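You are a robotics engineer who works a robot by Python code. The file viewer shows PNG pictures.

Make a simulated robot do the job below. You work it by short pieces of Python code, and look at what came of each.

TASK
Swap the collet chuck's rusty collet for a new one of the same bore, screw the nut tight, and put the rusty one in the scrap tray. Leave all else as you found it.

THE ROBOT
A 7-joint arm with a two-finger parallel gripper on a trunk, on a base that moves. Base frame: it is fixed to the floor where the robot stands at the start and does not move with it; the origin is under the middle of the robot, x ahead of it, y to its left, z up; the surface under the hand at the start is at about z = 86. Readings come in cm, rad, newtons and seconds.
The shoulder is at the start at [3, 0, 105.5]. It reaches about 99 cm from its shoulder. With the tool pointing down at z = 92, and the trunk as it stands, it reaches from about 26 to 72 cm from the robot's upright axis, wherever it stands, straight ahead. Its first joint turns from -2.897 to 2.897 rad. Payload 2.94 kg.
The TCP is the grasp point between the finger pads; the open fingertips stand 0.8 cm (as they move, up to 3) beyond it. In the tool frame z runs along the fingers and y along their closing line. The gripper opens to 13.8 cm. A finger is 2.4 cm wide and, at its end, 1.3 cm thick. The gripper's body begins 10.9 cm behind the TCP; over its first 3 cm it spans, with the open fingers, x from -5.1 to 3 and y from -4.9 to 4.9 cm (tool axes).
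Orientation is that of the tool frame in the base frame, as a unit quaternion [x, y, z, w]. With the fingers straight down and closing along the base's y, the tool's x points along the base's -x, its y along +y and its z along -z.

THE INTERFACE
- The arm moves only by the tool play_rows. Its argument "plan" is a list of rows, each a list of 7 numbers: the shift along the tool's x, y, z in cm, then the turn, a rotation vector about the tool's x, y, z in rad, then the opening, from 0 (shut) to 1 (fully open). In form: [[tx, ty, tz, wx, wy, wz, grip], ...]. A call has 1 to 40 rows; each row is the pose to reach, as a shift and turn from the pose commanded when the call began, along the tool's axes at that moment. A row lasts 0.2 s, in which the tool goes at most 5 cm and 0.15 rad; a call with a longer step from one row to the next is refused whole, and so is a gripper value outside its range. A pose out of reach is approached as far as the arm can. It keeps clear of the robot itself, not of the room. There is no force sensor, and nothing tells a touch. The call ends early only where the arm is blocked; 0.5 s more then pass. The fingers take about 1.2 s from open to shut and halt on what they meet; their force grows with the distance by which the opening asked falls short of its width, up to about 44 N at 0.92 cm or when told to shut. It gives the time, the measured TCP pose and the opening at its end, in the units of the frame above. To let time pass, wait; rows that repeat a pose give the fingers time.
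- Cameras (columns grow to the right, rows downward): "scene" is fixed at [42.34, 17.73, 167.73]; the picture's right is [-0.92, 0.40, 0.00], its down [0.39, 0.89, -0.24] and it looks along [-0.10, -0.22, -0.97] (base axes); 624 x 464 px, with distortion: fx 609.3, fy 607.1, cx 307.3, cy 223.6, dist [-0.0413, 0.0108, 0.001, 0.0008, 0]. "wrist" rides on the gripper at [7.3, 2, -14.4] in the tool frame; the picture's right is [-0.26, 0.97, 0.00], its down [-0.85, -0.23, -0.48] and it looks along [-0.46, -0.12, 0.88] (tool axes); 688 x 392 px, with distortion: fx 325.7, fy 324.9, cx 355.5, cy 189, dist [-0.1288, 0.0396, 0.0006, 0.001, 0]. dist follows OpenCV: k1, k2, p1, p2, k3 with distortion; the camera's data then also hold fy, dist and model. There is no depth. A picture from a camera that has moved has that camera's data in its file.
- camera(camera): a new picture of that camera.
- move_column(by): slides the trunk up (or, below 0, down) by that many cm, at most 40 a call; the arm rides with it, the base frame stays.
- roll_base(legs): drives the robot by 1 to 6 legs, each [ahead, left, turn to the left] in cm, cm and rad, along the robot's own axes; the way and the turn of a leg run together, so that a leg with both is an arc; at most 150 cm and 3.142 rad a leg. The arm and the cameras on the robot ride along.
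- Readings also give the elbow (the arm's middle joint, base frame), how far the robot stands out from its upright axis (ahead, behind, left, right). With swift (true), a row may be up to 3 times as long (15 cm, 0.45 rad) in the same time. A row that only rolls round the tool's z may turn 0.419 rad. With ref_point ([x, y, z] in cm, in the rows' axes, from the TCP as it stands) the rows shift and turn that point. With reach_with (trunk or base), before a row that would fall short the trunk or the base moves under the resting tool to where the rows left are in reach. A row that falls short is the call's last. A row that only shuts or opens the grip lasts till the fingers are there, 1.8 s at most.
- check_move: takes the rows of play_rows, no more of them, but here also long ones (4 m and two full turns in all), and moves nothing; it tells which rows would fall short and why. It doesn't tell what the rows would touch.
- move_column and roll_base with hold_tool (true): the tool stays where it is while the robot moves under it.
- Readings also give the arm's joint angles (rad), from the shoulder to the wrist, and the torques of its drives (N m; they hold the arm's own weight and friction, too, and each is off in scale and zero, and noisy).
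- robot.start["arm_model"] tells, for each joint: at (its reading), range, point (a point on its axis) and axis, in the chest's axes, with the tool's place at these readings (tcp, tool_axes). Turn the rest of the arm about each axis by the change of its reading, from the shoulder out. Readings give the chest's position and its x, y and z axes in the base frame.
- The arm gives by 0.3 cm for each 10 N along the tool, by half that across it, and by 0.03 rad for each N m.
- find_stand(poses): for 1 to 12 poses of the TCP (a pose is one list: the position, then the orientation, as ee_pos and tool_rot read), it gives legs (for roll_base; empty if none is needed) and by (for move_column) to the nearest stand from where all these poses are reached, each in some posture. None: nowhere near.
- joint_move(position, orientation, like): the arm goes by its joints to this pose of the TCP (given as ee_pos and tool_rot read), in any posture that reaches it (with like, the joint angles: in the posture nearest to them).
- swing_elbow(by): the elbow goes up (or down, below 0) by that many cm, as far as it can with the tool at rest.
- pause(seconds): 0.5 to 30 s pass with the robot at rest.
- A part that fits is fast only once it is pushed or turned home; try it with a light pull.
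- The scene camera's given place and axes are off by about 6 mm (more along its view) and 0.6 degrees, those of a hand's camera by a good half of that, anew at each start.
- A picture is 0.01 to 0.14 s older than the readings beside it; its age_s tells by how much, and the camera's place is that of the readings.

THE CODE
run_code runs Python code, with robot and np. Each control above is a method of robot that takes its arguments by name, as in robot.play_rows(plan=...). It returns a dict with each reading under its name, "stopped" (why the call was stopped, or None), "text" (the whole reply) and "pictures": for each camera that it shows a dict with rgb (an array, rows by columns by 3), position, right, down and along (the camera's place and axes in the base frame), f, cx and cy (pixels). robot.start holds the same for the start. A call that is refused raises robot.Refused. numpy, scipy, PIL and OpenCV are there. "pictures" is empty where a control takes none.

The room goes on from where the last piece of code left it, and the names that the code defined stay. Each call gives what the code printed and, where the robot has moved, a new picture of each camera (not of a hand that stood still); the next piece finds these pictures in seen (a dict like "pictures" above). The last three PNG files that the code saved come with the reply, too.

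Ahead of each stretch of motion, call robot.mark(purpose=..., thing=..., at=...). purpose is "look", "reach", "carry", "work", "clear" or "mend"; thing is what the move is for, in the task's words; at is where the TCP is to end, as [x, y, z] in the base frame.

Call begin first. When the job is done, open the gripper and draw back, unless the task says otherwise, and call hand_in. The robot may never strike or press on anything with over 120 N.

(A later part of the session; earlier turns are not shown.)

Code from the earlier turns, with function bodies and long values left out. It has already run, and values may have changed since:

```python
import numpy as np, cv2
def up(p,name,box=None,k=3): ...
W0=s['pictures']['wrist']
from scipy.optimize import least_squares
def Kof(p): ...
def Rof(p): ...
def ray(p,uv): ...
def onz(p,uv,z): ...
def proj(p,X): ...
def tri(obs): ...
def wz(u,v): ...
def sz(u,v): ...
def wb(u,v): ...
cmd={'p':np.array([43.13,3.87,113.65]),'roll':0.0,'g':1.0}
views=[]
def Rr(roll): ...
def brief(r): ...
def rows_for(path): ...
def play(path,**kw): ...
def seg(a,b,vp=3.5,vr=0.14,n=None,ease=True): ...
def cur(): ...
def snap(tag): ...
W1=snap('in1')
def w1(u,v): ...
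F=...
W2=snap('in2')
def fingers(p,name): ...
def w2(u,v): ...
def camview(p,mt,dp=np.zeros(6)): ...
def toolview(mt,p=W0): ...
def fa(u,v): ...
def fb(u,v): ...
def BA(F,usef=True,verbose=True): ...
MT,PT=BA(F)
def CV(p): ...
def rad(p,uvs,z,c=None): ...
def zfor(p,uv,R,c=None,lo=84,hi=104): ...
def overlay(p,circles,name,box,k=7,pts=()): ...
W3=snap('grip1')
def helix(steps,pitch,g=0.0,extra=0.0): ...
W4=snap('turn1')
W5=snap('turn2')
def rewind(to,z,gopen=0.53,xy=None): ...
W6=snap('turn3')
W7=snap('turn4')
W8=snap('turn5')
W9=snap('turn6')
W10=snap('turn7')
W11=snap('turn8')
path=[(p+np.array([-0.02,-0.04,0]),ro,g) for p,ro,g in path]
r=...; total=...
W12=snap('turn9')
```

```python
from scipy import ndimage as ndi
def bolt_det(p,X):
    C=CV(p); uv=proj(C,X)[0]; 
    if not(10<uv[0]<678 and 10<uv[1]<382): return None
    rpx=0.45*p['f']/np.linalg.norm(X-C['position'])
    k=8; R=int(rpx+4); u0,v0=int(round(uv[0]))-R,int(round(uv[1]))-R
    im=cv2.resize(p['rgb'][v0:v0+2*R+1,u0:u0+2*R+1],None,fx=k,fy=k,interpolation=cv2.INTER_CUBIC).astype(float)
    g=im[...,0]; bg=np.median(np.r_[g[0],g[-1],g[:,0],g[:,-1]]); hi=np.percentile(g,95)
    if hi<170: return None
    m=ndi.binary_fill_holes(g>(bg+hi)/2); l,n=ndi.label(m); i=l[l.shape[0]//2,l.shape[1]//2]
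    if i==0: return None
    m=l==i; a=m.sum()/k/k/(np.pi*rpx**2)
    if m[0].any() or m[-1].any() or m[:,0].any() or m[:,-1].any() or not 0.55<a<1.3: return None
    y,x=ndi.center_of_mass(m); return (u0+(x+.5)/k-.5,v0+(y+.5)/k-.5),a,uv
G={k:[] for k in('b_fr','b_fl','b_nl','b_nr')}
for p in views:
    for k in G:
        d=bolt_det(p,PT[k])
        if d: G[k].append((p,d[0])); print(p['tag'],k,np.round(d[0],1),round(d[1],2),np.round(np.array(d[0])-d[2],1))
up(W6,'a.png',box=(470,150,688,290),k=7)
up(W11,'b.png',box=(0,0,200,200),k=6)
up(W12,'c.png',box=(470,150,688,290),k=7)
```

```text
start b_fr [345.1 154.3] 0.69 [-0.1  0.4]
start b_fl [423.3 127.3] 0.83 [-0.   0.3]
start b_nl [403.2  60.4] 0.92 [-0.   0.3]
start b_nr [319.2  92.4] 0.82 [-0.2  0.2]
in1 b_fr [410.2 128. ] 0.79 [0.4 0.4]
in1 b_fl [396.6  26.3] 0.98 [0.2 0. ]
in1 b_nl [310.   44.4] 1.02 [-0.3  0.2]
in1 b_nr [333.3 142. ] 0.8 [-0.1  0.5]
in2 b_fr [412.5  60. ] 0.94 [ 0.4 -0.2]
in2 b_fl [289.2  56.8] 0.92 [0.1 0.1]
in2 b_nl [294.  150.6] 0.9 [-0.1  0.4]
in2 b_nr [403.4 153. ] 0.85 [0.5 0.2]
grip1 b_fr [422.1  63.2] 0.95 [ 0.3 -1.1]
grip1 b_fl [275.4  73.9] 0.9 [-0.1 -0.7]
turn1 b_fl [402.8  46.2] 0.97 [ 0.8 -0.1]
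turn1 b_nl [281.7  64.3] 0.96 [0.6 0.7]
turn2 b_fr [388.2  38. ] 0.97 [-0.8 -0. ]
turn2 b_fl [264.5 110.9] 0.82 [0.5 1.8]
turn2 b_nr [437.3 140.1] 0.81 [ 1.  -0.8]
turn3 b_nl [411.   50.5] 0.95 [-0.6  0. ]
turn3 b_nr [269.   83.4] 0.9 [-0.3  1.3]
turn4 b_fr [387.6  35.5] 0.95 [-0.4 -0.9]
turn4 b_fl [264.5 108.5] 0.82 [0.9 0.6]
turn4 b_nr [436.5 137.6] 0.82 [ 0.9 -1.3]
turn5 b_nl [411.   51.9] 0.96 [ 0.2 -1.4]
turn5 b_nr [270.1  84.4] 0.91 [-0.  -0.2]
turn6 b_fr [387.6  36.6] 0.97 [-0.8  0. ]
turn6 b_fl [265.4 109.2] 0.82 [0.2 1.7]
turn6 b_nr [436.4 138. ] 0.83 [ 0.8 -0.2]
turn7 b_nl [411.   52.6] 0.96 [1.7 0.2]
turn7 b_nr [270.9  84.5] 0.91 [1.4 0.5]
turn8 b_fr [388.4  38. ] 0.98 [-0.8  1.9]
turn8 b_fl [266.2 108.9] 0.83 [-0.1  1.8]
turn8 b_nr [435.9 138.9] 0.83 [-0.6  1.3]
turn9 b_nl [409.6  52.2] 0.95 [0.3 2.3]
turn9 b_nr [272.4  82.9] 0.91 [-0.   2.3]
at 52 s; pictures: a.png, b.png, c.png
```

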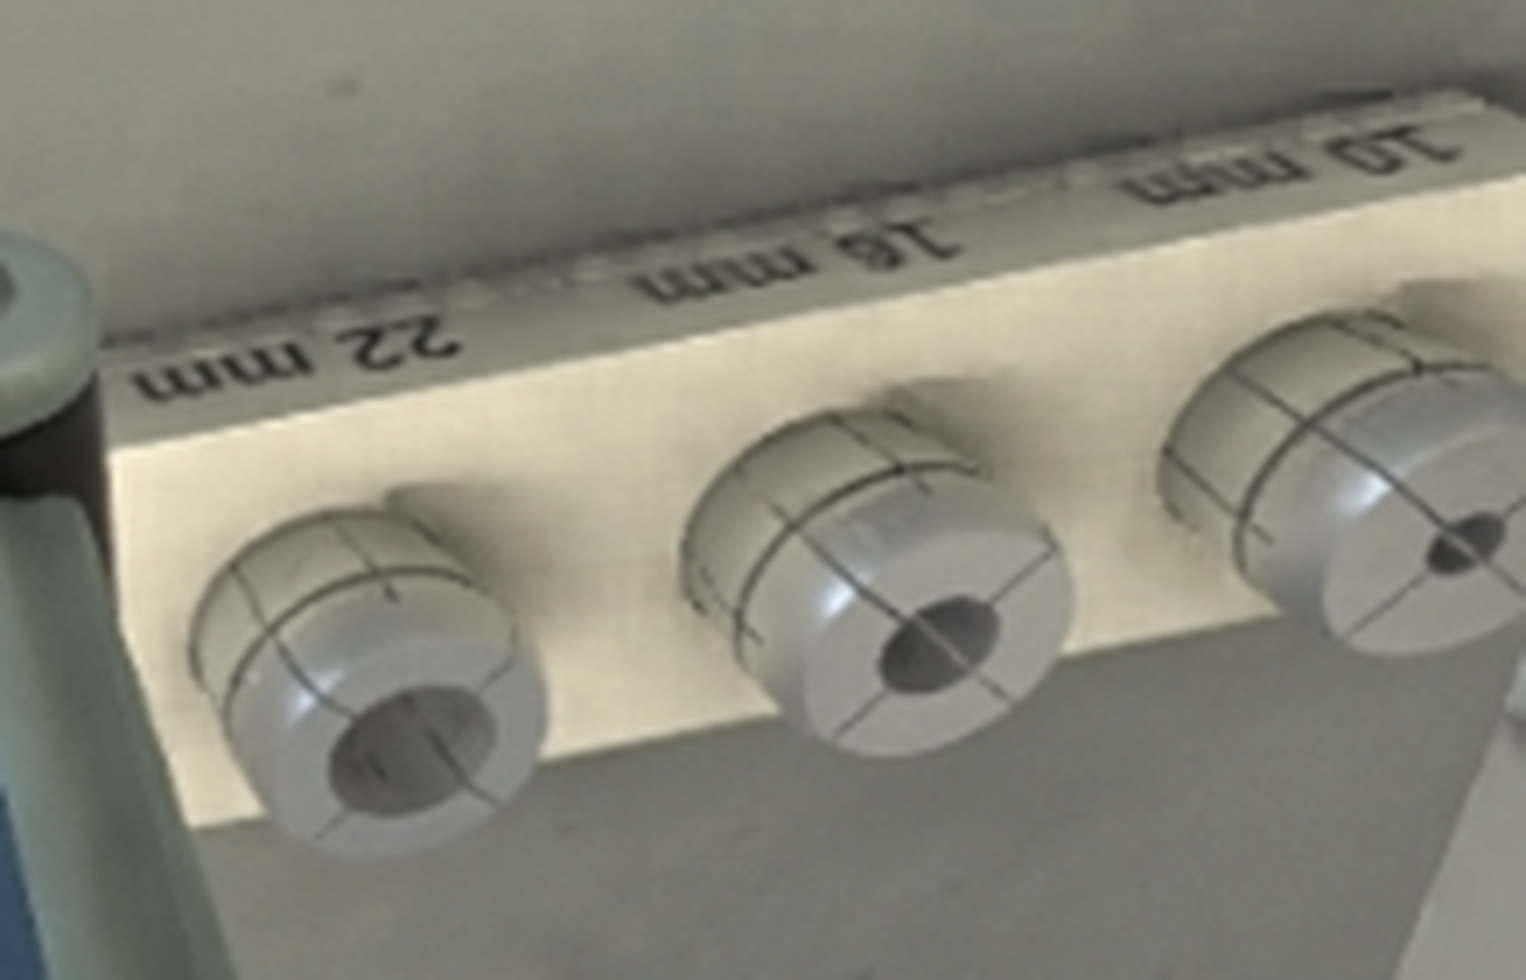

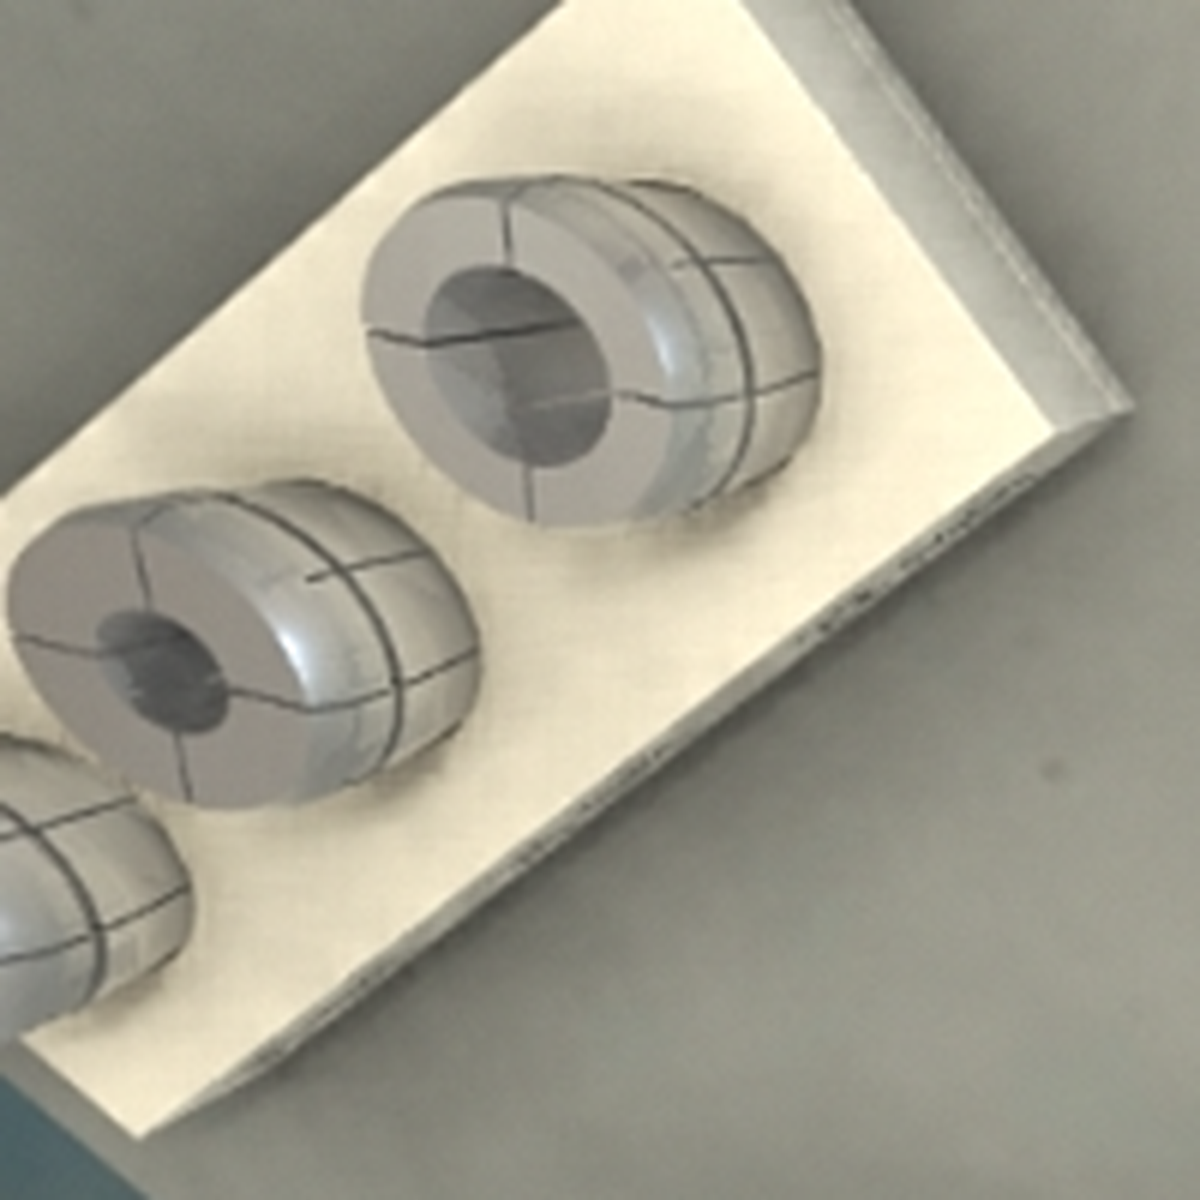

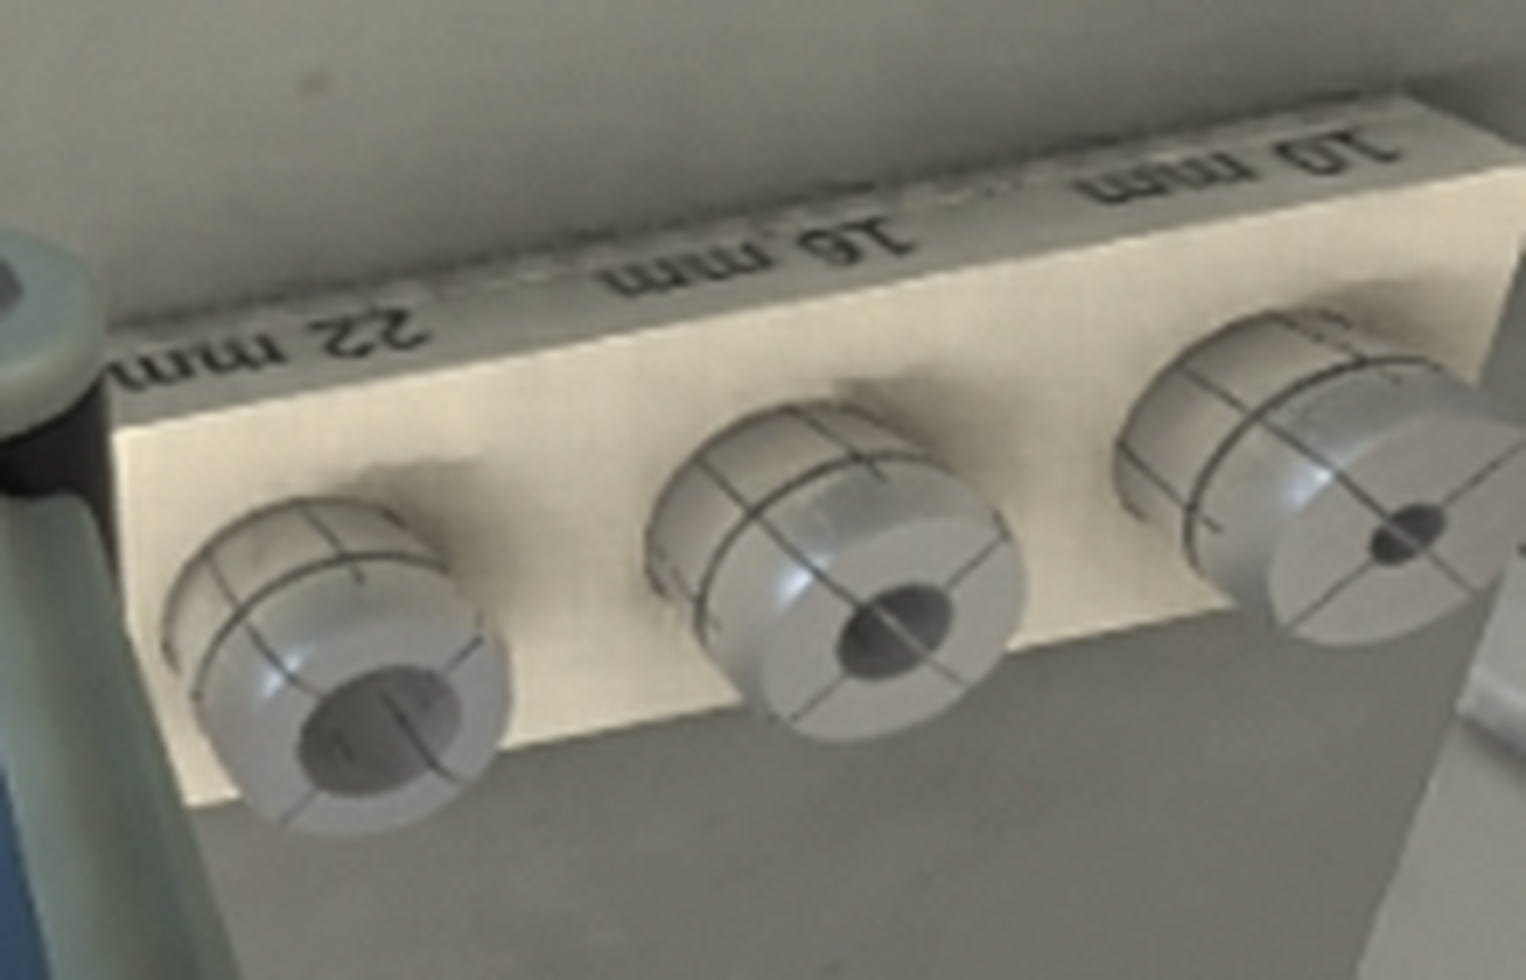

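```python
def ra(u,v): return (470+u/7-.5,150+v/7-.5)
def rb(u,v): return (u/6-.5,v/6-.5)
F2={k:list(v) for k,v in G.items()}
F2['col']=F['col']
F2['k22']=[(W6,ra(413,750)),(W12,ra(379,731)),(W5,rb(486,381)),(W11,rb(519,366))]
F2['k16']=[(W6,ra(939,644)),(W12,ra(895,631)),(W5,rb(131,694)),(W11,rb(163,672))]
F2['k10']=[(W6,ra(1466,545)),(W12,ra(1408,534)),(W0,wb(1082,425))]
F2['spot']=[(W6,ra(344,87)),(W12,ra(315,82)),(W5,rb(1039,787)),(W11,rb(1052,769))]
F2['rack_near']=[(W0,wb(108,492)),(W5,rb(1034,446)),(W11,rb(1055,430))]
F2['rack_near2']=[(W0,wb(1160,155)),(W5,rb(118,1166)),(W11,rb(140,1139))]
F2['rack_foot']=[(W0,wb(73,455)),(W5,rb(1112,422)),(W11,rb(1133,408))]
MT,PT2=BA(F2)
```

```text
cost 40.10430425120263 229 mount [ 0.214  0.264 -0.198  0.     0.001 -0.001] [0.066 0.045 0.107 0.001 0.002 0.003] fz [0.823 2.599 1.181 0.03 ] [0.077 0.103 0.018 0.035]
[[ 0.029  0.051  0.013  0.001 -0.001  0.003]
 [ 0.021  0.004 -0.017  0.    -0.001  0.002]
 [-0.019 -0.03  -0.01  -0.001  0.001  0.002]
 [-0.064  0.008 -0.001  0.     0.001  0.001]
 [ 0.039  0.009  0.005  0.    -0.    -0.006]
 [-0.019  0.042  0.032  0.001  0.    -0.002]
 [ 0.02  -0.002 -0.019 -0.    -0.    -0.002]
 [ 0.06  -0.074  0.03  -0.    -0.002  0.004]
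 [-0.039  0.006 -0.007  0.     0.001 -0.   ]
 [-0.001  0.014  0.02   0.001 -0.    -0.004]
 [ 0.073 -0.001  0.007  0.    -0.001 -0.001]
 [-0.001 -0.068  0.001 -0.001  0.     0.001]
 [-0.098  0.04  -0.053 -0.001  0.002  0.002]]
b_fr [51.609  0.52  87.041] [0.034 0.038 0.175]
b_fl [50.504 11.501 87.057] [0.032 0.041 0.142]
b_nl [41.51  10.601 87.089] [0.034 0.036 0.143]
b_nr [42.636 -0.38  87.068] [0.031 0.036 0.133]
col [46.561  5.581 97.306] [0.036 0.035 0.14 ]
k22 [59.246 19.998 90.942] [0.089 0.105 0.146]
k16 [58.519 26.982 90.955] [0.098 0.148 0.15 ]
k10 [57.684 33.738 91.182] [0.201 0.263 0.255]
spot [52.309 20.487 85.705] [0.063 0.107 0.181]
rack_near [56.112 16.172 88.043] [0.071 0.117 0.224]
rack_near2 [53.957 36.895 88.255] [0.102 0.212 0.197]
rack_foot [56.065 16.029 86.191] [0.073 0.119 0.247]
at 52 s; pictures: none, as the robot has not moved
```

```python
def g5(u,v): return (230+u/5-.5,90+v/5-.5)
def edgepts(p,uv_init,normals,half=2.5,ch=None):
    g=p['rgb'].astype(float).mean(2) if ch is None else p['rgb'][...,ch].astype(float)
    out=[];st=[]
    t=np.arange(-half,half+.01,.125)
    for u,n in zip(uv_init,normals):
        v=ndi.map_coordinates(g,[u[1]+t*n[1],u[0]+t*n[0]],order=3,mode='nearest'); d=np.abs(np.gradient(ndi.gaussian_filter1d(v,3),t)); i=d.argmax()
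        out.append(u+t[i]*n); st.append(d[i] if 0<i<len(t)-1 else 0)
    return np.array(out),np.array(st)
def circ(c,R,a): return np.c_[c[0]+R*np.cos(a),c[1]+R*np.sin(a),np.full_like(a,c[2])]
def circ_edges(p,C,c,R,a,half=2.5,thr=3,ch=None):
    uv=proj(C,circ(c,R,a)); n=proj(C,circ(c,R*1.02,a))-uv; t=proj(C,circ(c,R,a+.01))-uv; t/=np.linalg.norm(t,axis=1)[:,None]
    nn=np.c_[t[:,1],-t[:,0]]; e,st=edgepts(p,uv,nn,half,ch); return e[st>thr]
def fitc(obs,c,R,fixR=False,fixz=False):
    def res(x):
        cc=x[:3].copy(); RR=R if fixR else x[3]
        if fixz: cc[2]=c[2]
        return np.concatenate([np.linalg.norm(onz(C,e,cc[2])[:,:2]-cc[:2],axis=1)-RR for C,e in obs]+[1e-4*(x-np.r_[c,R])])
    o=least_squares(res,np.r_[c,R],loss='soft_l1',f_scale=0.02); return o.x,float(np.median(abs(o.fun)))
T=toolview(MT)
# nut top circle in world from the three free views
a=np.linspace(0,2*np.pi,72,endpoint=False)
obs=[(CV(p),circ_edges(p,CV(p),[46.56,5.57,98.0],2.87,a,half=2)) for p in (W0,W1,W2)]
print('nut top',fitc(obs,np.array([46.56,5.57,98.0]),2.87))
obs=[(CV(p),circ_edges(p,CV(p),[46.56,5.57,97.35],0.79,a,half=2,ch=0)) for p in (W0,W1,W2,W3,W4,W5)]
print('rusty bore',fitc(obs,np.array([46.56,5.57,97.35]),0.79))
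obs=[(CV(p),circ_edges(p,CV(p),PT2['k16'],0.79,a,half=2.5)) for p in (W5,W6,W7,W8,W9,W10,W11,W12)]
print('16 bore',fitc(obs,PT2['k16'],0.79))
obs=[(CV(p),circ_edges(p,CV(p),PT2['k22'],1.1,a,half=2.5)) for p in (W5,W6,W7,W8,W9,W10,W11,W12)]
print('22 bore',fitc(obs,PT2['k22'],1.1))
for p in (W3,W6,W8,W10,W12):
    e=circ_edges(p,T,[0,0,-0.2],2.88,a,half=3,thr=6); print(p['tag'],p['ee'],fitc([(T,e)],np.array([0,0,-0.2]),2.88,fixR=True))
d=ray(T,g5(610,125))[0]; o=T['position']
for z in (3.2,3.5,3.8,4.1): print(z,np.linalg.norm((o+d*(z-o[2])/d[2])[:2]))
```

```text
nut top (array([46.564,  5.564, 98.046,  2.887]), 0.026686045480802223)
rusty bore (array([46.569,  5.577, 97.329,  0.786]), 0.0116263128762219)
16 bore (array([58.471, 26.924, 91.025,  0.788]), 0.02240899900473703)
22 bore (array([59.184, 19.96 , 91.026,  1.093]), 0.01808119490023352)
grip1 [46.64  5.58 97.76] (array([-0.038, -0.007, -0.159,  2.88 ]), 0.01313150570137478)
turn3 [46.69  5.57 97.97] (array([ 0.128,  0.012, -0.188,  2.88 ]), 0.025036848109782905)
turn5 [46.53  5.6  98.15] (array([ 0.107,  0.027, -0.255,  2.88 ]), 0.018479175317479335)
turn7 [46.55  5.69 98.31] (array([ 0.106,  0.039, -0.323,  2.88 ]), 0.013376140695029903)
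turn9 [46.72  5.6  98.96] (array([-0.013,  0.009, -0.154,  2.88 ]), 0.022598946041954004)
3.2 2.9698305528206252
3.5 2.887646554768344
3.8 2.805466212507667
4.1 2.7232898569995716
at 52 s; pictures: none, as the robot has not moved
```

```python
def flow(pts,roll1,g1=None,v=3.2,rc=3.0,gwin=(0,1),rwin=(0,1),vend=0.5,acc=1.1):
    # polyline with rounded corners, from the commanded pose; speed ramps up and down
    p0,r0,g0=cur(); g1=g0 if g1 is None else g1
    P=[p0]+[np.array(q,float) for q in pts]; S=[P[0]]
    for i in range(1,len(P)-1):
        a,b,c=P[i-1],P[i],P[i+1]; la,lc=np.linalg.norm(a-b),np.linalg.norm(c-b)
        rr=rc[i-1] if np.ndim(rc) else rc
        da=min(rr,la*(0.95 if i==1 else 0.5)); dc=min(rr,lc*(0.95 if i==len(P)-2 else 0.5))
        A=b+(a-b)/la*da; C=b+(c-b)/lc*dc
        for u in np.linspace(0,1,15): S.append((1-u)**2*A+2*u*(1-u)*b+u*u*C)
    S.append(P[-1]); S=np.array(S); L=np.r_[0,np.cumsum(np.linalg.norm(np.diff(S,axis=0),axis=1))]
    def prof(n):
        i=np.arange(n); return np.minimum(np.minimum(vend+acc*i,vend+acc*0.7*(n-1-i)),v)
    n=2
    sm=lambda u,w: (lambda x:x)(np.clip((u-w[0])/(w[1]-w[0]),0,1))
    while prof(n).sum()<L[-1] or abs(roll1-r0)/((rwin[1]-rwin[0])*n)>0.145: n+=1
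    st=prof(n); ss=np.cumsum(st)/st.sum()*L[-1]
    return [(np.array([np.interp(q,L,S[:,k]) for k in range(3)]),r0+(roll1-r0)*float(sm((i+1)/n,rwin)),g0+(g1-g0)*float(sm((i+1)/n,gwin))) for i,q in enumerate(ss)]
NP=np.array([45.0,19.5])
robot.mark(purpose='carry',thing='collet nut',at=[45.0,19.5,89.4])
path=flow([[46.56,5.57,105.0],[*NP,105.0],[*NP,89.9]],-0.15,rc=[2.5,5.0])
path+=[(np.array([*NP,z]),-0.15,0.0) for z in (89.65,89.45,89.3)]
for p in path: print(p[0],end=' ')
r=play(path)
W13=snap('nutdown'); up(W13,'a.png',k=2.5)
```

```text
[46.551  5.561 99.4  ] [ 46.553   5.563 100.931] [ 46.543   5.697 103.503] [ 46.28    8.074 105.   ] [ 45.939  11.118 105.   ] [ 45.598  14.161 105.   ] [ 45.264  17.138 104.509] [ 45.041  19.137 102.319] [45.    19.5   99.297] [45.    19.5   96.235] [45.    19.5   93.546] [45.    19.5   91.594] [45.    19.5   90.378] [45.  19.5 89.9] [45.   19.5  89.65] [45.   19.5  89.45] [45.  19.5 89.3] t 55.2 stop None pos [44.94, 19.41, 89.4] cmd [45.  19.5 89.3] roll -0.15 rot err [-0.     0.002  0.002] gap 5.84
   q [-0.414, 0.414, 0.026, 1.874, -0.014, 0.855, 0.297] tau [-0.48, -14.85, 0.18, -7.64, 0.11, -0.09, 0.06]
at 55 s; pictures: scene, wrist, a.png
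```

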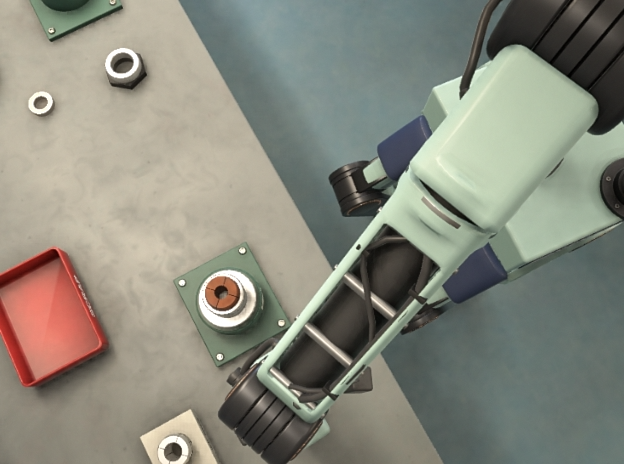

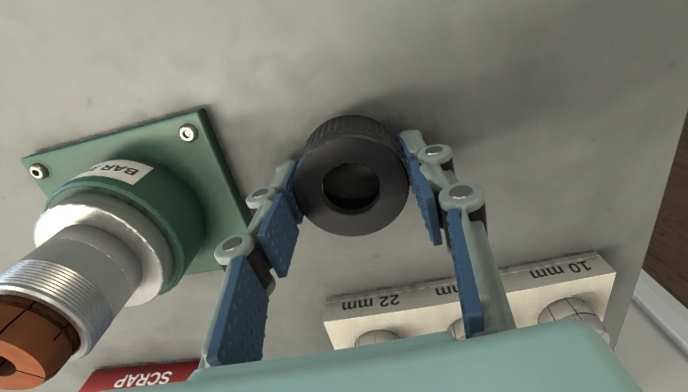

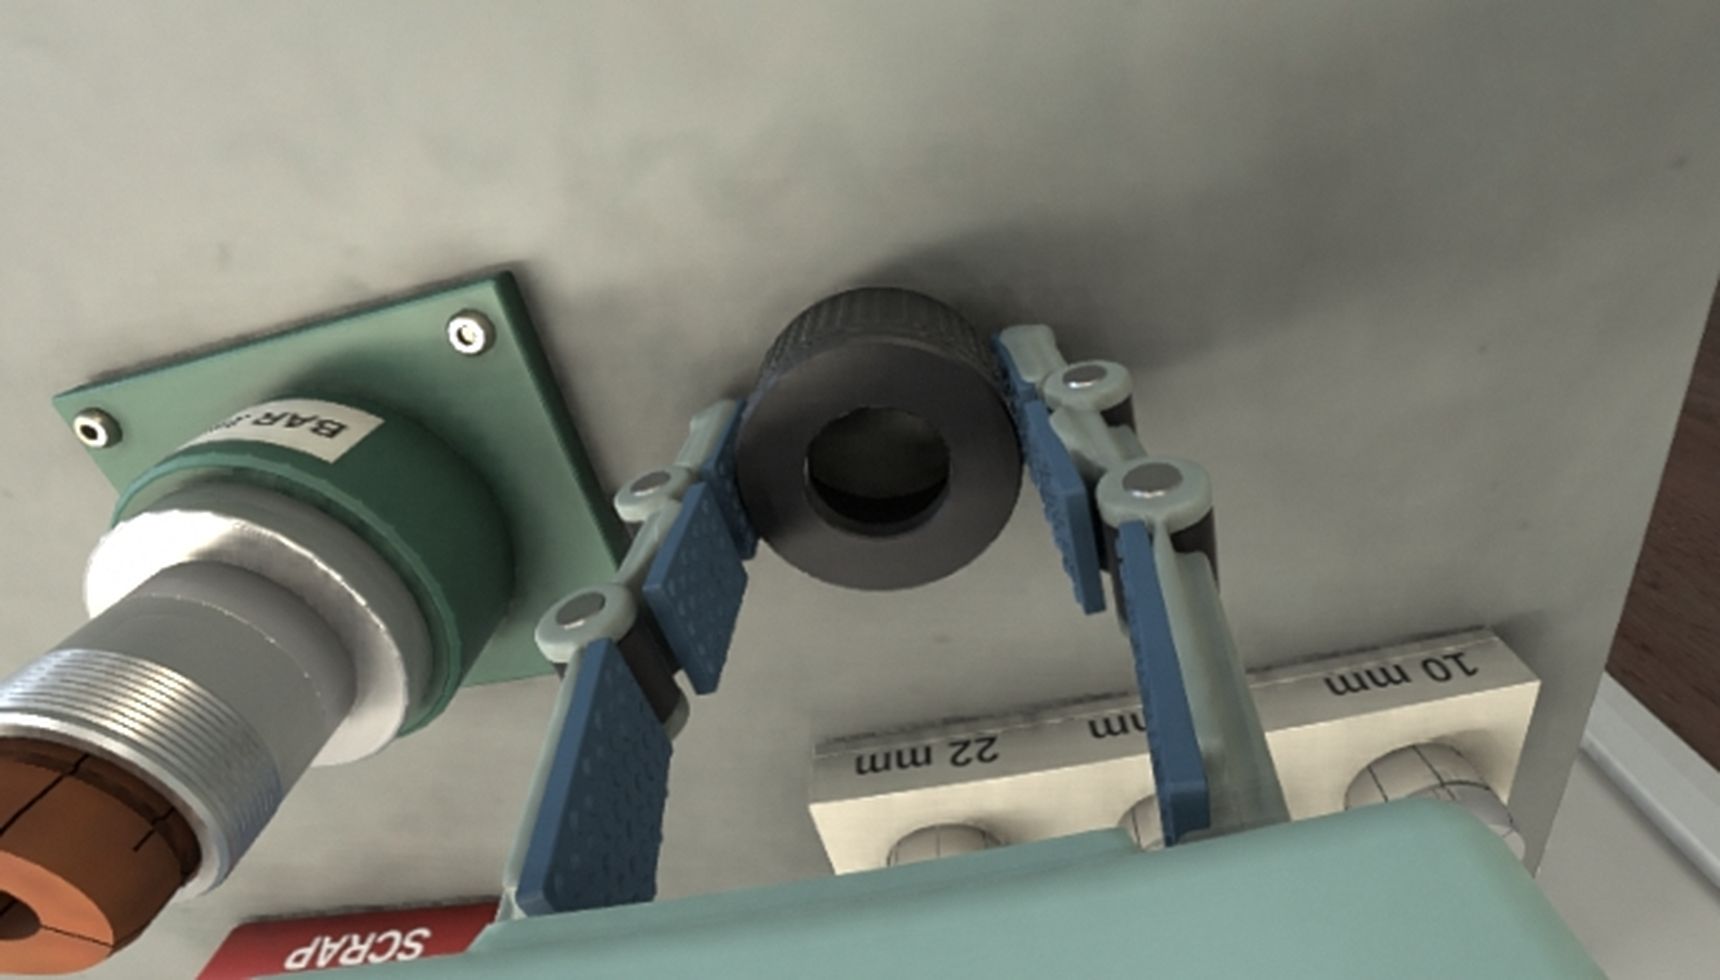

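```python
def h25(u,v): return (u/2.5-.5,v/2.5-.5)
for k in ('b_nl','b_nr'):
    d=bolt_det(W13,PT2[k]); print(k,d)
    F2[k].append((W13,d[0] if d else h25(*{'b_nl':(467,333),'b_nr':(92,428)}[k])))
F2['spot'].append((W13,h25(940,639)))
F2['rack_near'].append((W13,h25(810,803))); F2['rack_near2'].append((W13,h25(1538,682)))
F2['spot2']=[(W13,h25(222,262)),(W0,wz(393,100)),(W1,w1(72,782)),(W4,g5(183,240)),(W6,g5(98,382))]
MT,PT2=BA(F2,verbose=False)
print(MT); 
for k,v in PT2.items(): print(k,v)
AX=np.array([46.565,5.57])
up(W13,'a.png',box=(0,200,200,392),k=6)
up(seen['scene'],'b.png',box=(180,255,280,345),k=10)
```

```text
b_nl ((np.float64(186.00049022104514), np.float64(133.62882627075481)), np.float64(0.9178397589069522), array([187.489, 131.452]))
b_nr ((np.float64(35.55022274449277), np.float64(172.10085765399185)), np.float64(1.2448135595294156), array([ 38.058, 171.354]))
[ 0.397 -0.132 -0.134 -0.016 -0.008 -0.006]
b_fr [51.7    0.725 88.227]
b_fl [50.589 11.312 87.903]
b_nl [41.542 10.528 87.502]
b_nr [42.598 -0.268 87.133]
col [46.646  5.592 97.641]
k22 [59.115 19.845 91.079]
k16 [58.305 26.476 91.394]
k10 [57.644 33.284 91.799]
spot [52.136 20.246 86.202]
rack_near [56.008 15.994 88.497]
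rack_near2 [53.81  36.528 88.491]
rack_foot [55.913 15.682 87.051]
spot2 [41.719  0.602 82.565]
at 55 s; pictures: a.png, b.png
```

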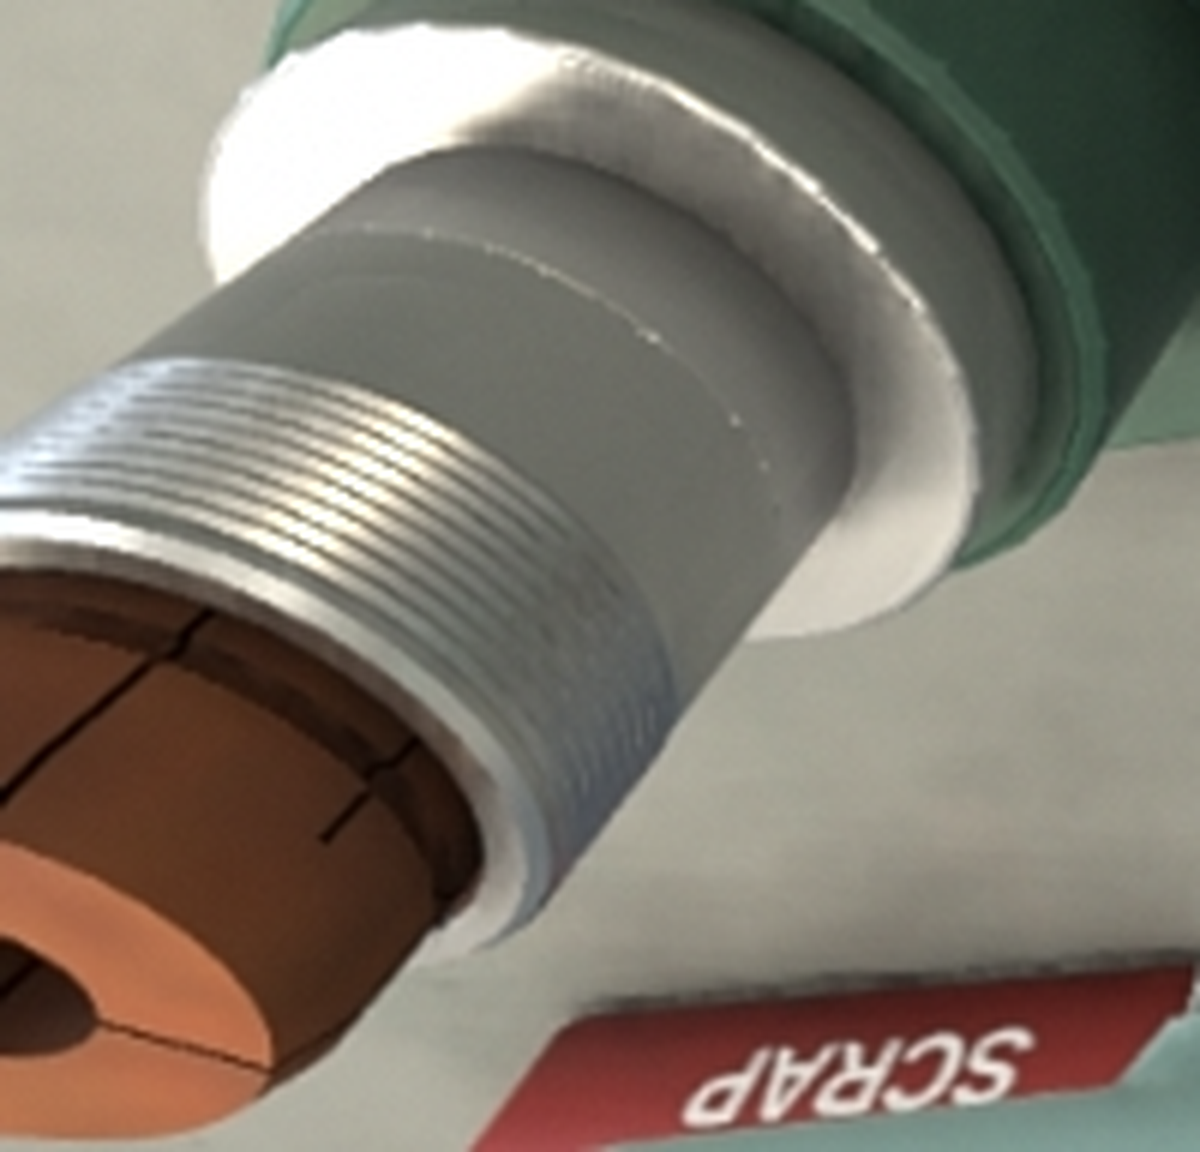

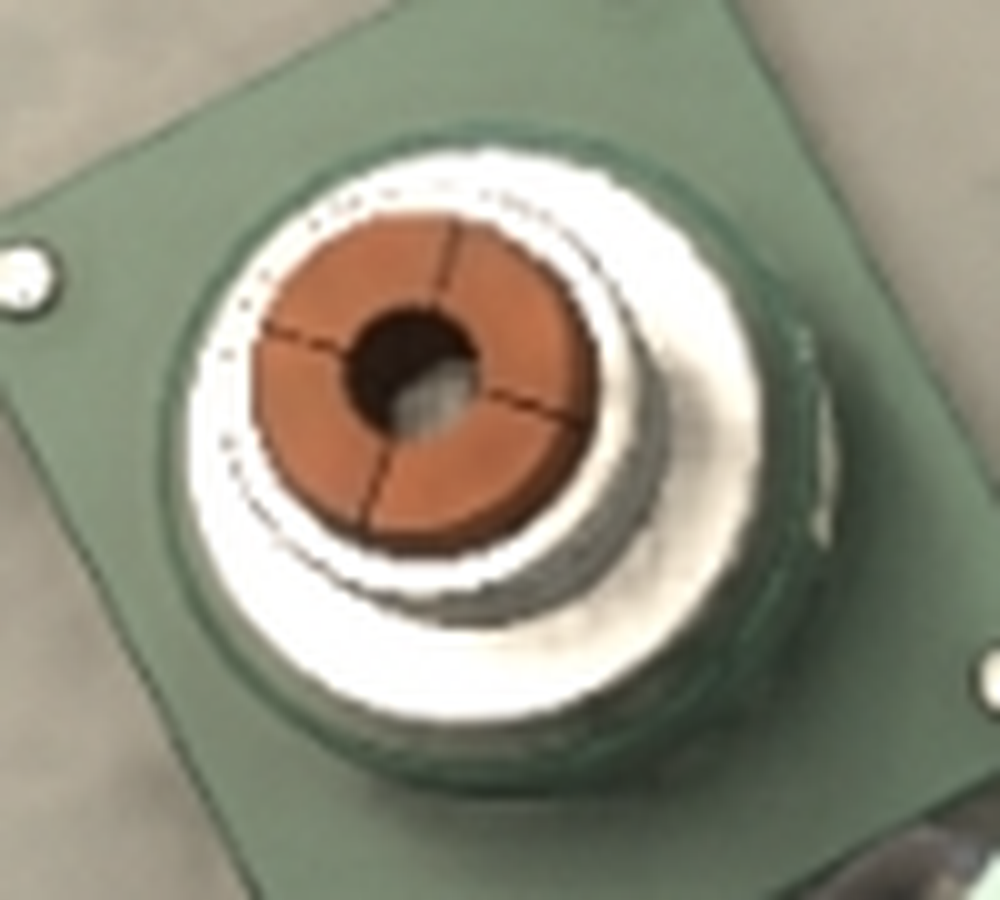

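```python
del F2['spot2']
MT,PT2=BA(F2)
def s6(u,v): return (u/6-.5,200+v/6-.5)
C=CV(W13)
def prof(p,uvs,zs):
    for z in zs:
        rr=rad(p,uvs,z); print('  z',z,rr.round(2),round(rr.std(),3))
print('collet top rim'); prof(W13,[s6(0,840),s6(130,890),s6(240,985),s6(272,1060),s6(200,1120),s6(60,1138)],(97.0,97.2,97.4,97.6))
print('nose inner'); prof(W13,[s6(0,568),s6(200,603),s6(350,685),s6(440,770),s6(484,860),s6(445,925)],(95.4,95.7,96,96.3))
print('nose outer'); prof(W13,[s6(0,512),s6(200,545),s6(370,630),s6(500,760),s6(545,870),s6(490,945)],(95.4,95.7,96,96.3))
print('head lower edge'); prof(W13,[s6(0,628),s6(170,660),s6(365,780),s6(437,890)],(95.7,96,96.3,96.6))
```

```text
cost 45.82777482481146 245 mount [ 0.214  0.28  -0.155  0.001 -0.     0.   ] [0.058 0.036 0.096 0.001 0.002 0.002] fz [0.819 2.58  1.179 0.017] [0.076 0.1   0.018 0.029]
[[ 0.03   0.062 -0.009  0.001 -0.001  0.003]
 [ 0.027  0.012 -0.027  0.    -0.001  0.001]
 [-0.015 -0.029 -0.018 -0.001  0.     0.002]
 [-0.068  0.005  0.005  0.     0.001  0.001]
 [ 0.035  0.008  0.014  0.001 -0.    -0.006]
 [-0.021  0.042  0.038  0.001  0.    -0.002]
 [ 0.018 -0.001 -0.013 -0.    -0.    -0.002]
 [ 0.056 -0.075  0.038 -0.    -0.002  0.004]
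 [-0.036 -0.003 -0.009 -0.     0.001 -0.   ]
 [ 0.01   0.003  0.025  0.001 -0.    -0.005]
 [ 0.082 -0.009  0.013 -0.    -0.001 -0.001]
 [ 0.008 -0.076  0.007 -0.001 -0.     0.   ]
 [-0.089  0.029 -0.051 -0.001  0.002  0.001]
 [-0.037  0.031 -0.012  0.001 -0.     0.003]]
b_fr [51.581  0.537 87.179] [0.028 0.031 0.146]
b_fl [50.495 11.458 87.174] [0.025 0.029 0.121]
b_nl [41.557 10.581 87.188] [0.024 0.024 0.106]
b_nr [42.646 -0.352 87.175] [0.026 0.028 0.107]
col [46.57   5.576 97.342] [0.035 0.035 0.136]
k22 [59.192 19.878 91.059] [0.068 0.082 0.133]
k16 [58.478 26.815 91.077] [0.078 0.115 0.136]
k10 [57.738 33.64  91.208] [0.195 0.255 0.25 ]
spot [52.277 20.31  85.944] [0.051 0.053 0.124]
rack_near [56.071 16.073 88.206] [0.05  0.047 0.12 ]
rack_near2 [53.951 36.612 88.457] [0.087 0.114 0.133]
rack_foot [56.021 15.932 86.36 ] [0.058 0.105 0.227]
collet top rim
  z 97.0 [0.99 1.04 1.33 1.78 2.26 2.65] 0.619
  z 97.2 [1.44 1.5  1.55 1.74 1.93 2.14] 0.25
  z 97.4 [1.91 1.97 1.89 1.85 1.71 1.68] 0.106
  z 97.6 [2.38 2.45 2.28 2.09 1.66 1.31] 0.413
nose inner
  z 95.4 [1.77 1.21 1.09 1.41 1.97 2.49] 0.48
  z 95.7 [1.88 1.71 1.65 1.74 1.97 2.17] 0.178
  z 96 [2.17 2.25 2.23 2.19 2.16 2.03] 0.07
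  z 96.3 [2.58 2.81 2.8  2.7  2.5  2.1 ] 0.242
nose outer
  z 95.4 [2.13 1.84 1.75 1.89 2.34 2.78] 0.353
  z 95.7 [2.35 2.33 2.31 2.27 2.4  2.49] 0.072
  z 96 [2.69 2.85 2.87 2.72 2.6  2.37] 0.168
  z 96.3 [3.11 3.38 3.43 3.21 2.92 2.42] 0.338
head lower edge
  z 95.7 [1.46 0.98 1.12 1.86] 0.339
  z 96 [1.63 1.51 1.55 1.85] 0.131
  z 96.3 [1.99 2.09 2.08 2.06] 0.041
  z 96.6 [2.47 2.69 2.65 2.44] 0.11
at 55 s; pictures: none, as the robot has not moved
```

```python
T=toolview(MT)
def tipz(uv,sx,sy,g):
    o=least_squares(lambda z:proj(T,[sx*1.18,sy*(g/2+0.017),z[0]])[0]-uv,[2.8]); return o.x[0].round(2),o.fun.round(1)
print(tipz(g5(834,222),1,1,5.84),tipz(g5(340,348),1,-1,5.84))
# linkage extrapolation
gs=np.array([13.81,8.59,5.84]); 
tr={'nl':[(W0,h25(985,566)),(W4,(571,141)),(W1,(523,88))],}
up(W4,'a.png',box=(510,100,688,300),k=6)
up(W0,'b.png',box=(290,200,430,310),k=8)
up(W1,'c.png',box=(490,55,640,215),k=7)
```

```text
(np.float64(2.96), array([-0.2,  0.1])) (np.float64(2.95), array([0.1, 0.1]))
at 55 s; pictures: a.png, b.png, c.png
```

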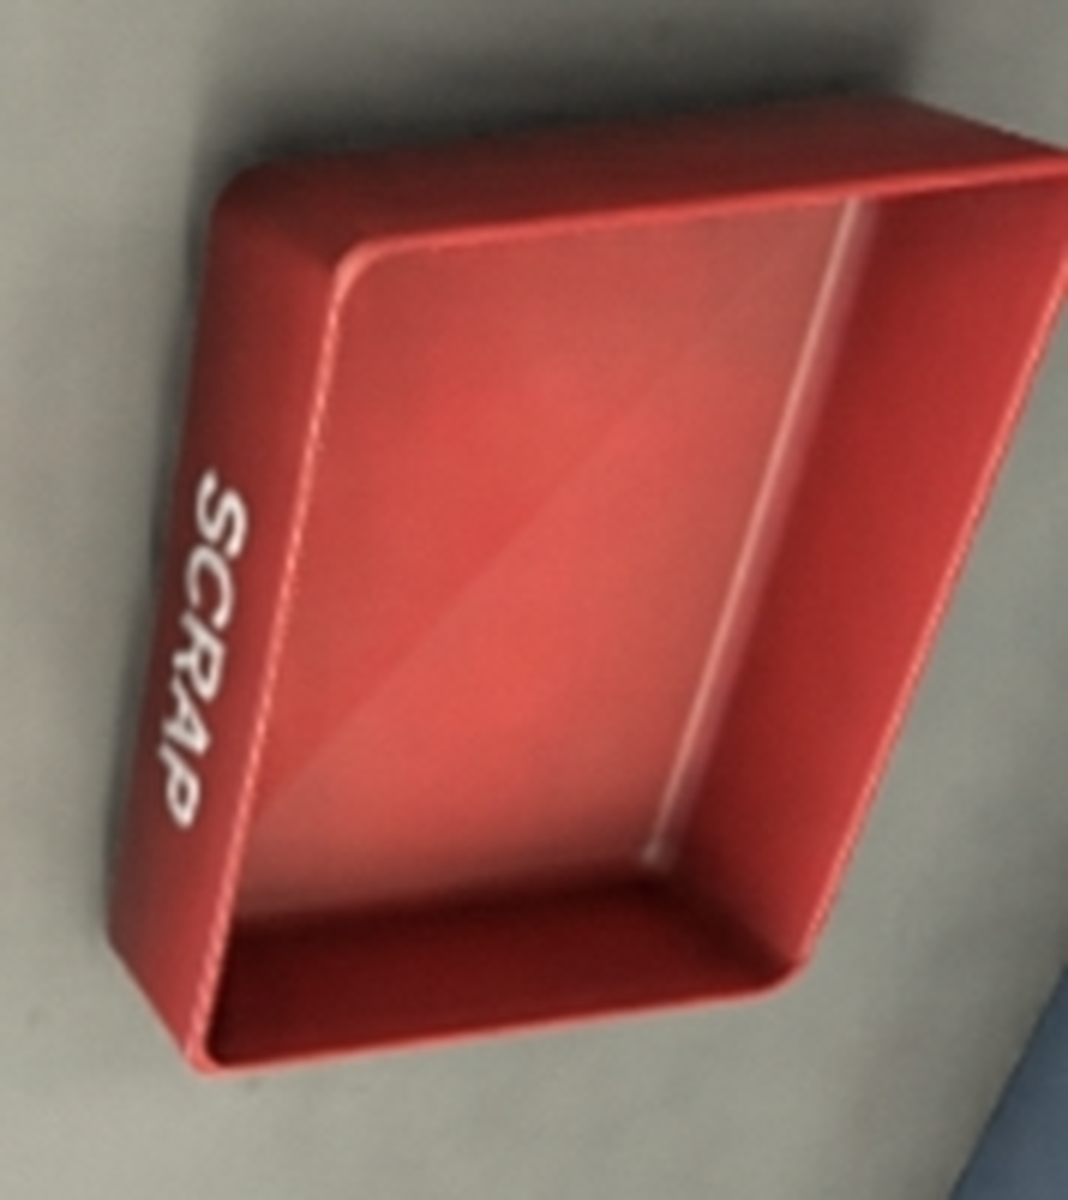

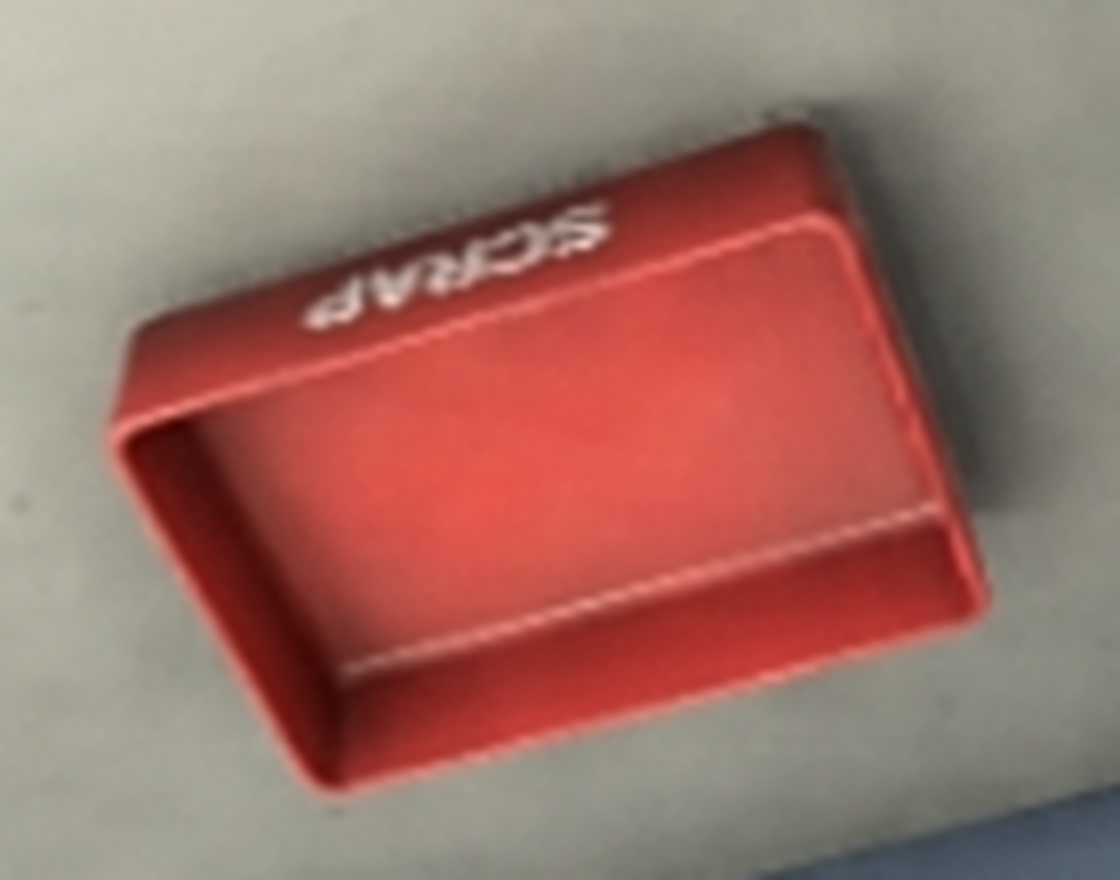

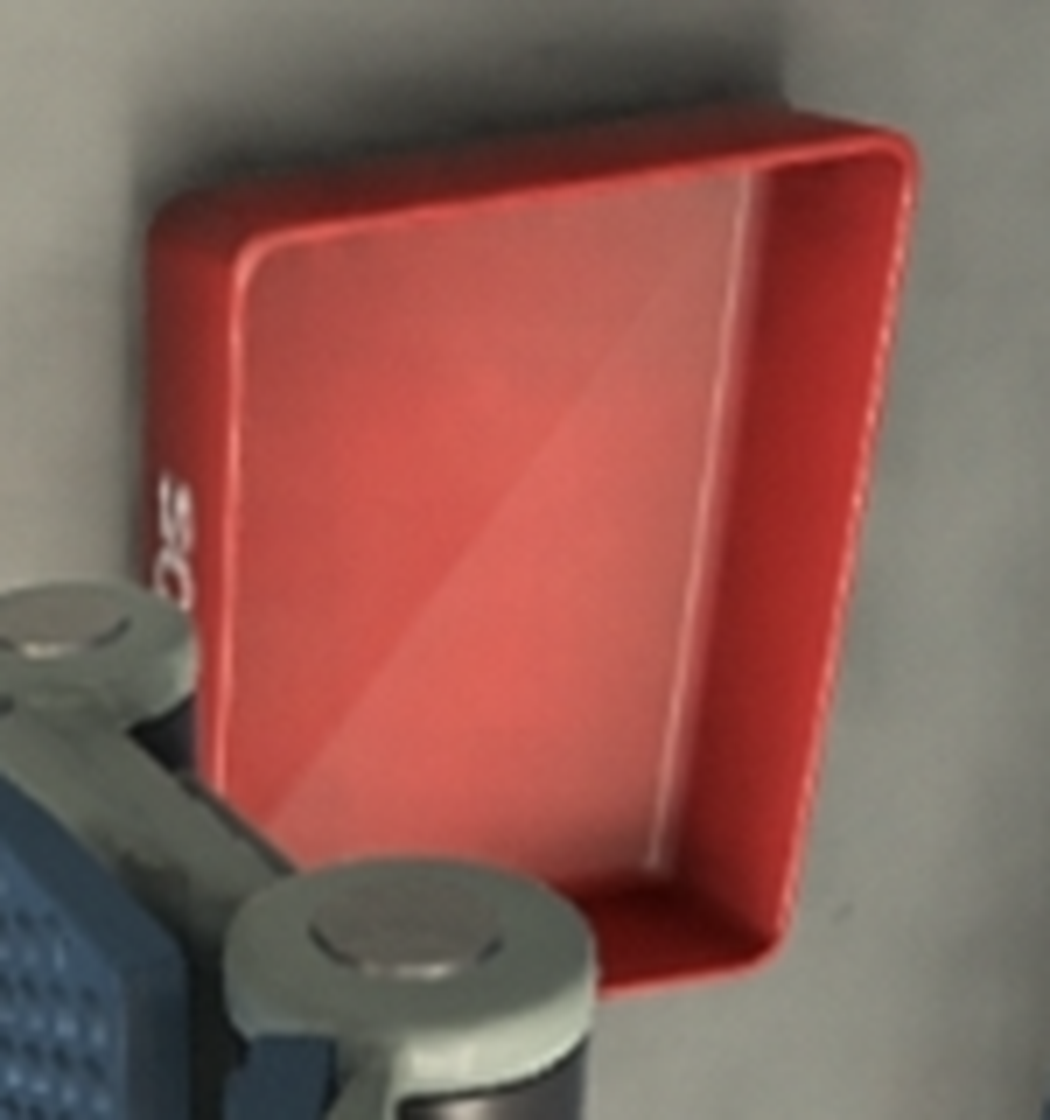

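```python
t4=lambda u,v:(510+u/6-.5,100+v/6-.5); t0=lambda u,v:(290+u/8-.5,200+v/8-.5); t1=lambda u,v:(490+u/7-.5,55+v/7-.5)
TR={'nl':[(W4,t4(348,258)),(W0,t0(835,220)),(W1,t1(248,248))],'nr':[(W4,t4(202,1065)),(W0,t0(118,435))],'fr':[(W4,t4(795,978)),(W0,t0(328,788)),(W1,t1(772,955))],'fl':[(W0,t0(980,610)),(W1,t1(905,145))],'floor':[(W4,t4(652,858)),(W0,t0(345,672)),(W1,t1(653,865))]}
for k,v in TR.items(): print(k,tri([(CV(p),uv) for p,uv in v]))
robot.mark(purpose='clear',thing='collet nut',at=[45.0,19.5,96])
p,ro,_=cur()
path=[(p,ro,0.55)]
cmd['g']=0.55
path+=flow([[*NP,104.0],[46.57,5.58,104.0],[46.57,5.58,101.3]],-0.6,g1=0.46,rc=[5.0,2.5],gwin=(0.4,0.9),rwin=(0.25,0.9))
for q in path: print(q[0],end=' ')
robot.mark(purpose='reach',thing='rusty collet',at=[46.57,5.58,99.0])
r=play(path)
W14=snap('aboveRusty'); up(W14,'a.png',box=(230,60,490,280),k=5)
```

```text
nl (array([63.432,  4.496, 89.416]), [0.04, 0.04, 0.06])
nr (array([64.975, -9.793, 89.296]), [0.05, 0.05])
fr (array([75.366, -8.808, 89.25 ]), [0.16, 0.11, 0.11])
fl (array([73.906,  5.395, 89.186]), [0.06, 0.06])
floor (array([74.828, -8.451, 86.327]), [0.09, 0.03, 0.08])
[45.  19.5 89.3] [45.    19.5   89.767] [45.   19.5  91.26] [45.   19.5  93.78] [45.    19.5   96.766] [45.004 19.467 99.751] [ 45.117  18.464 102.51 ] [ 45.406  15.903 103.886] [ 45.74   12.942 104.   ] [ 46.074   9.974 104.   ] [ 46.368   7.372 103.942] [ 46.537   5.869 102.908] [ 46.569   5.59  101.766] [ 46.57   5.58 101.3 ] t 58.7 stop None pos [46.37, 5.42, 101.48] cmd [ 46.57   5.58 101.3 ] roll -0.6 rot err [ 0.004 -0.001 -0.005] gap 6.31
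   q [-0.143, 0.195, -0.019, 1.803, 0.002, 1.138, -0.48] tau [-0.81, -11.85, -0.19, -7.65, 0.02, -0.28, 0.13]
at 59 s; pictures: scene, wrist, a.png
```

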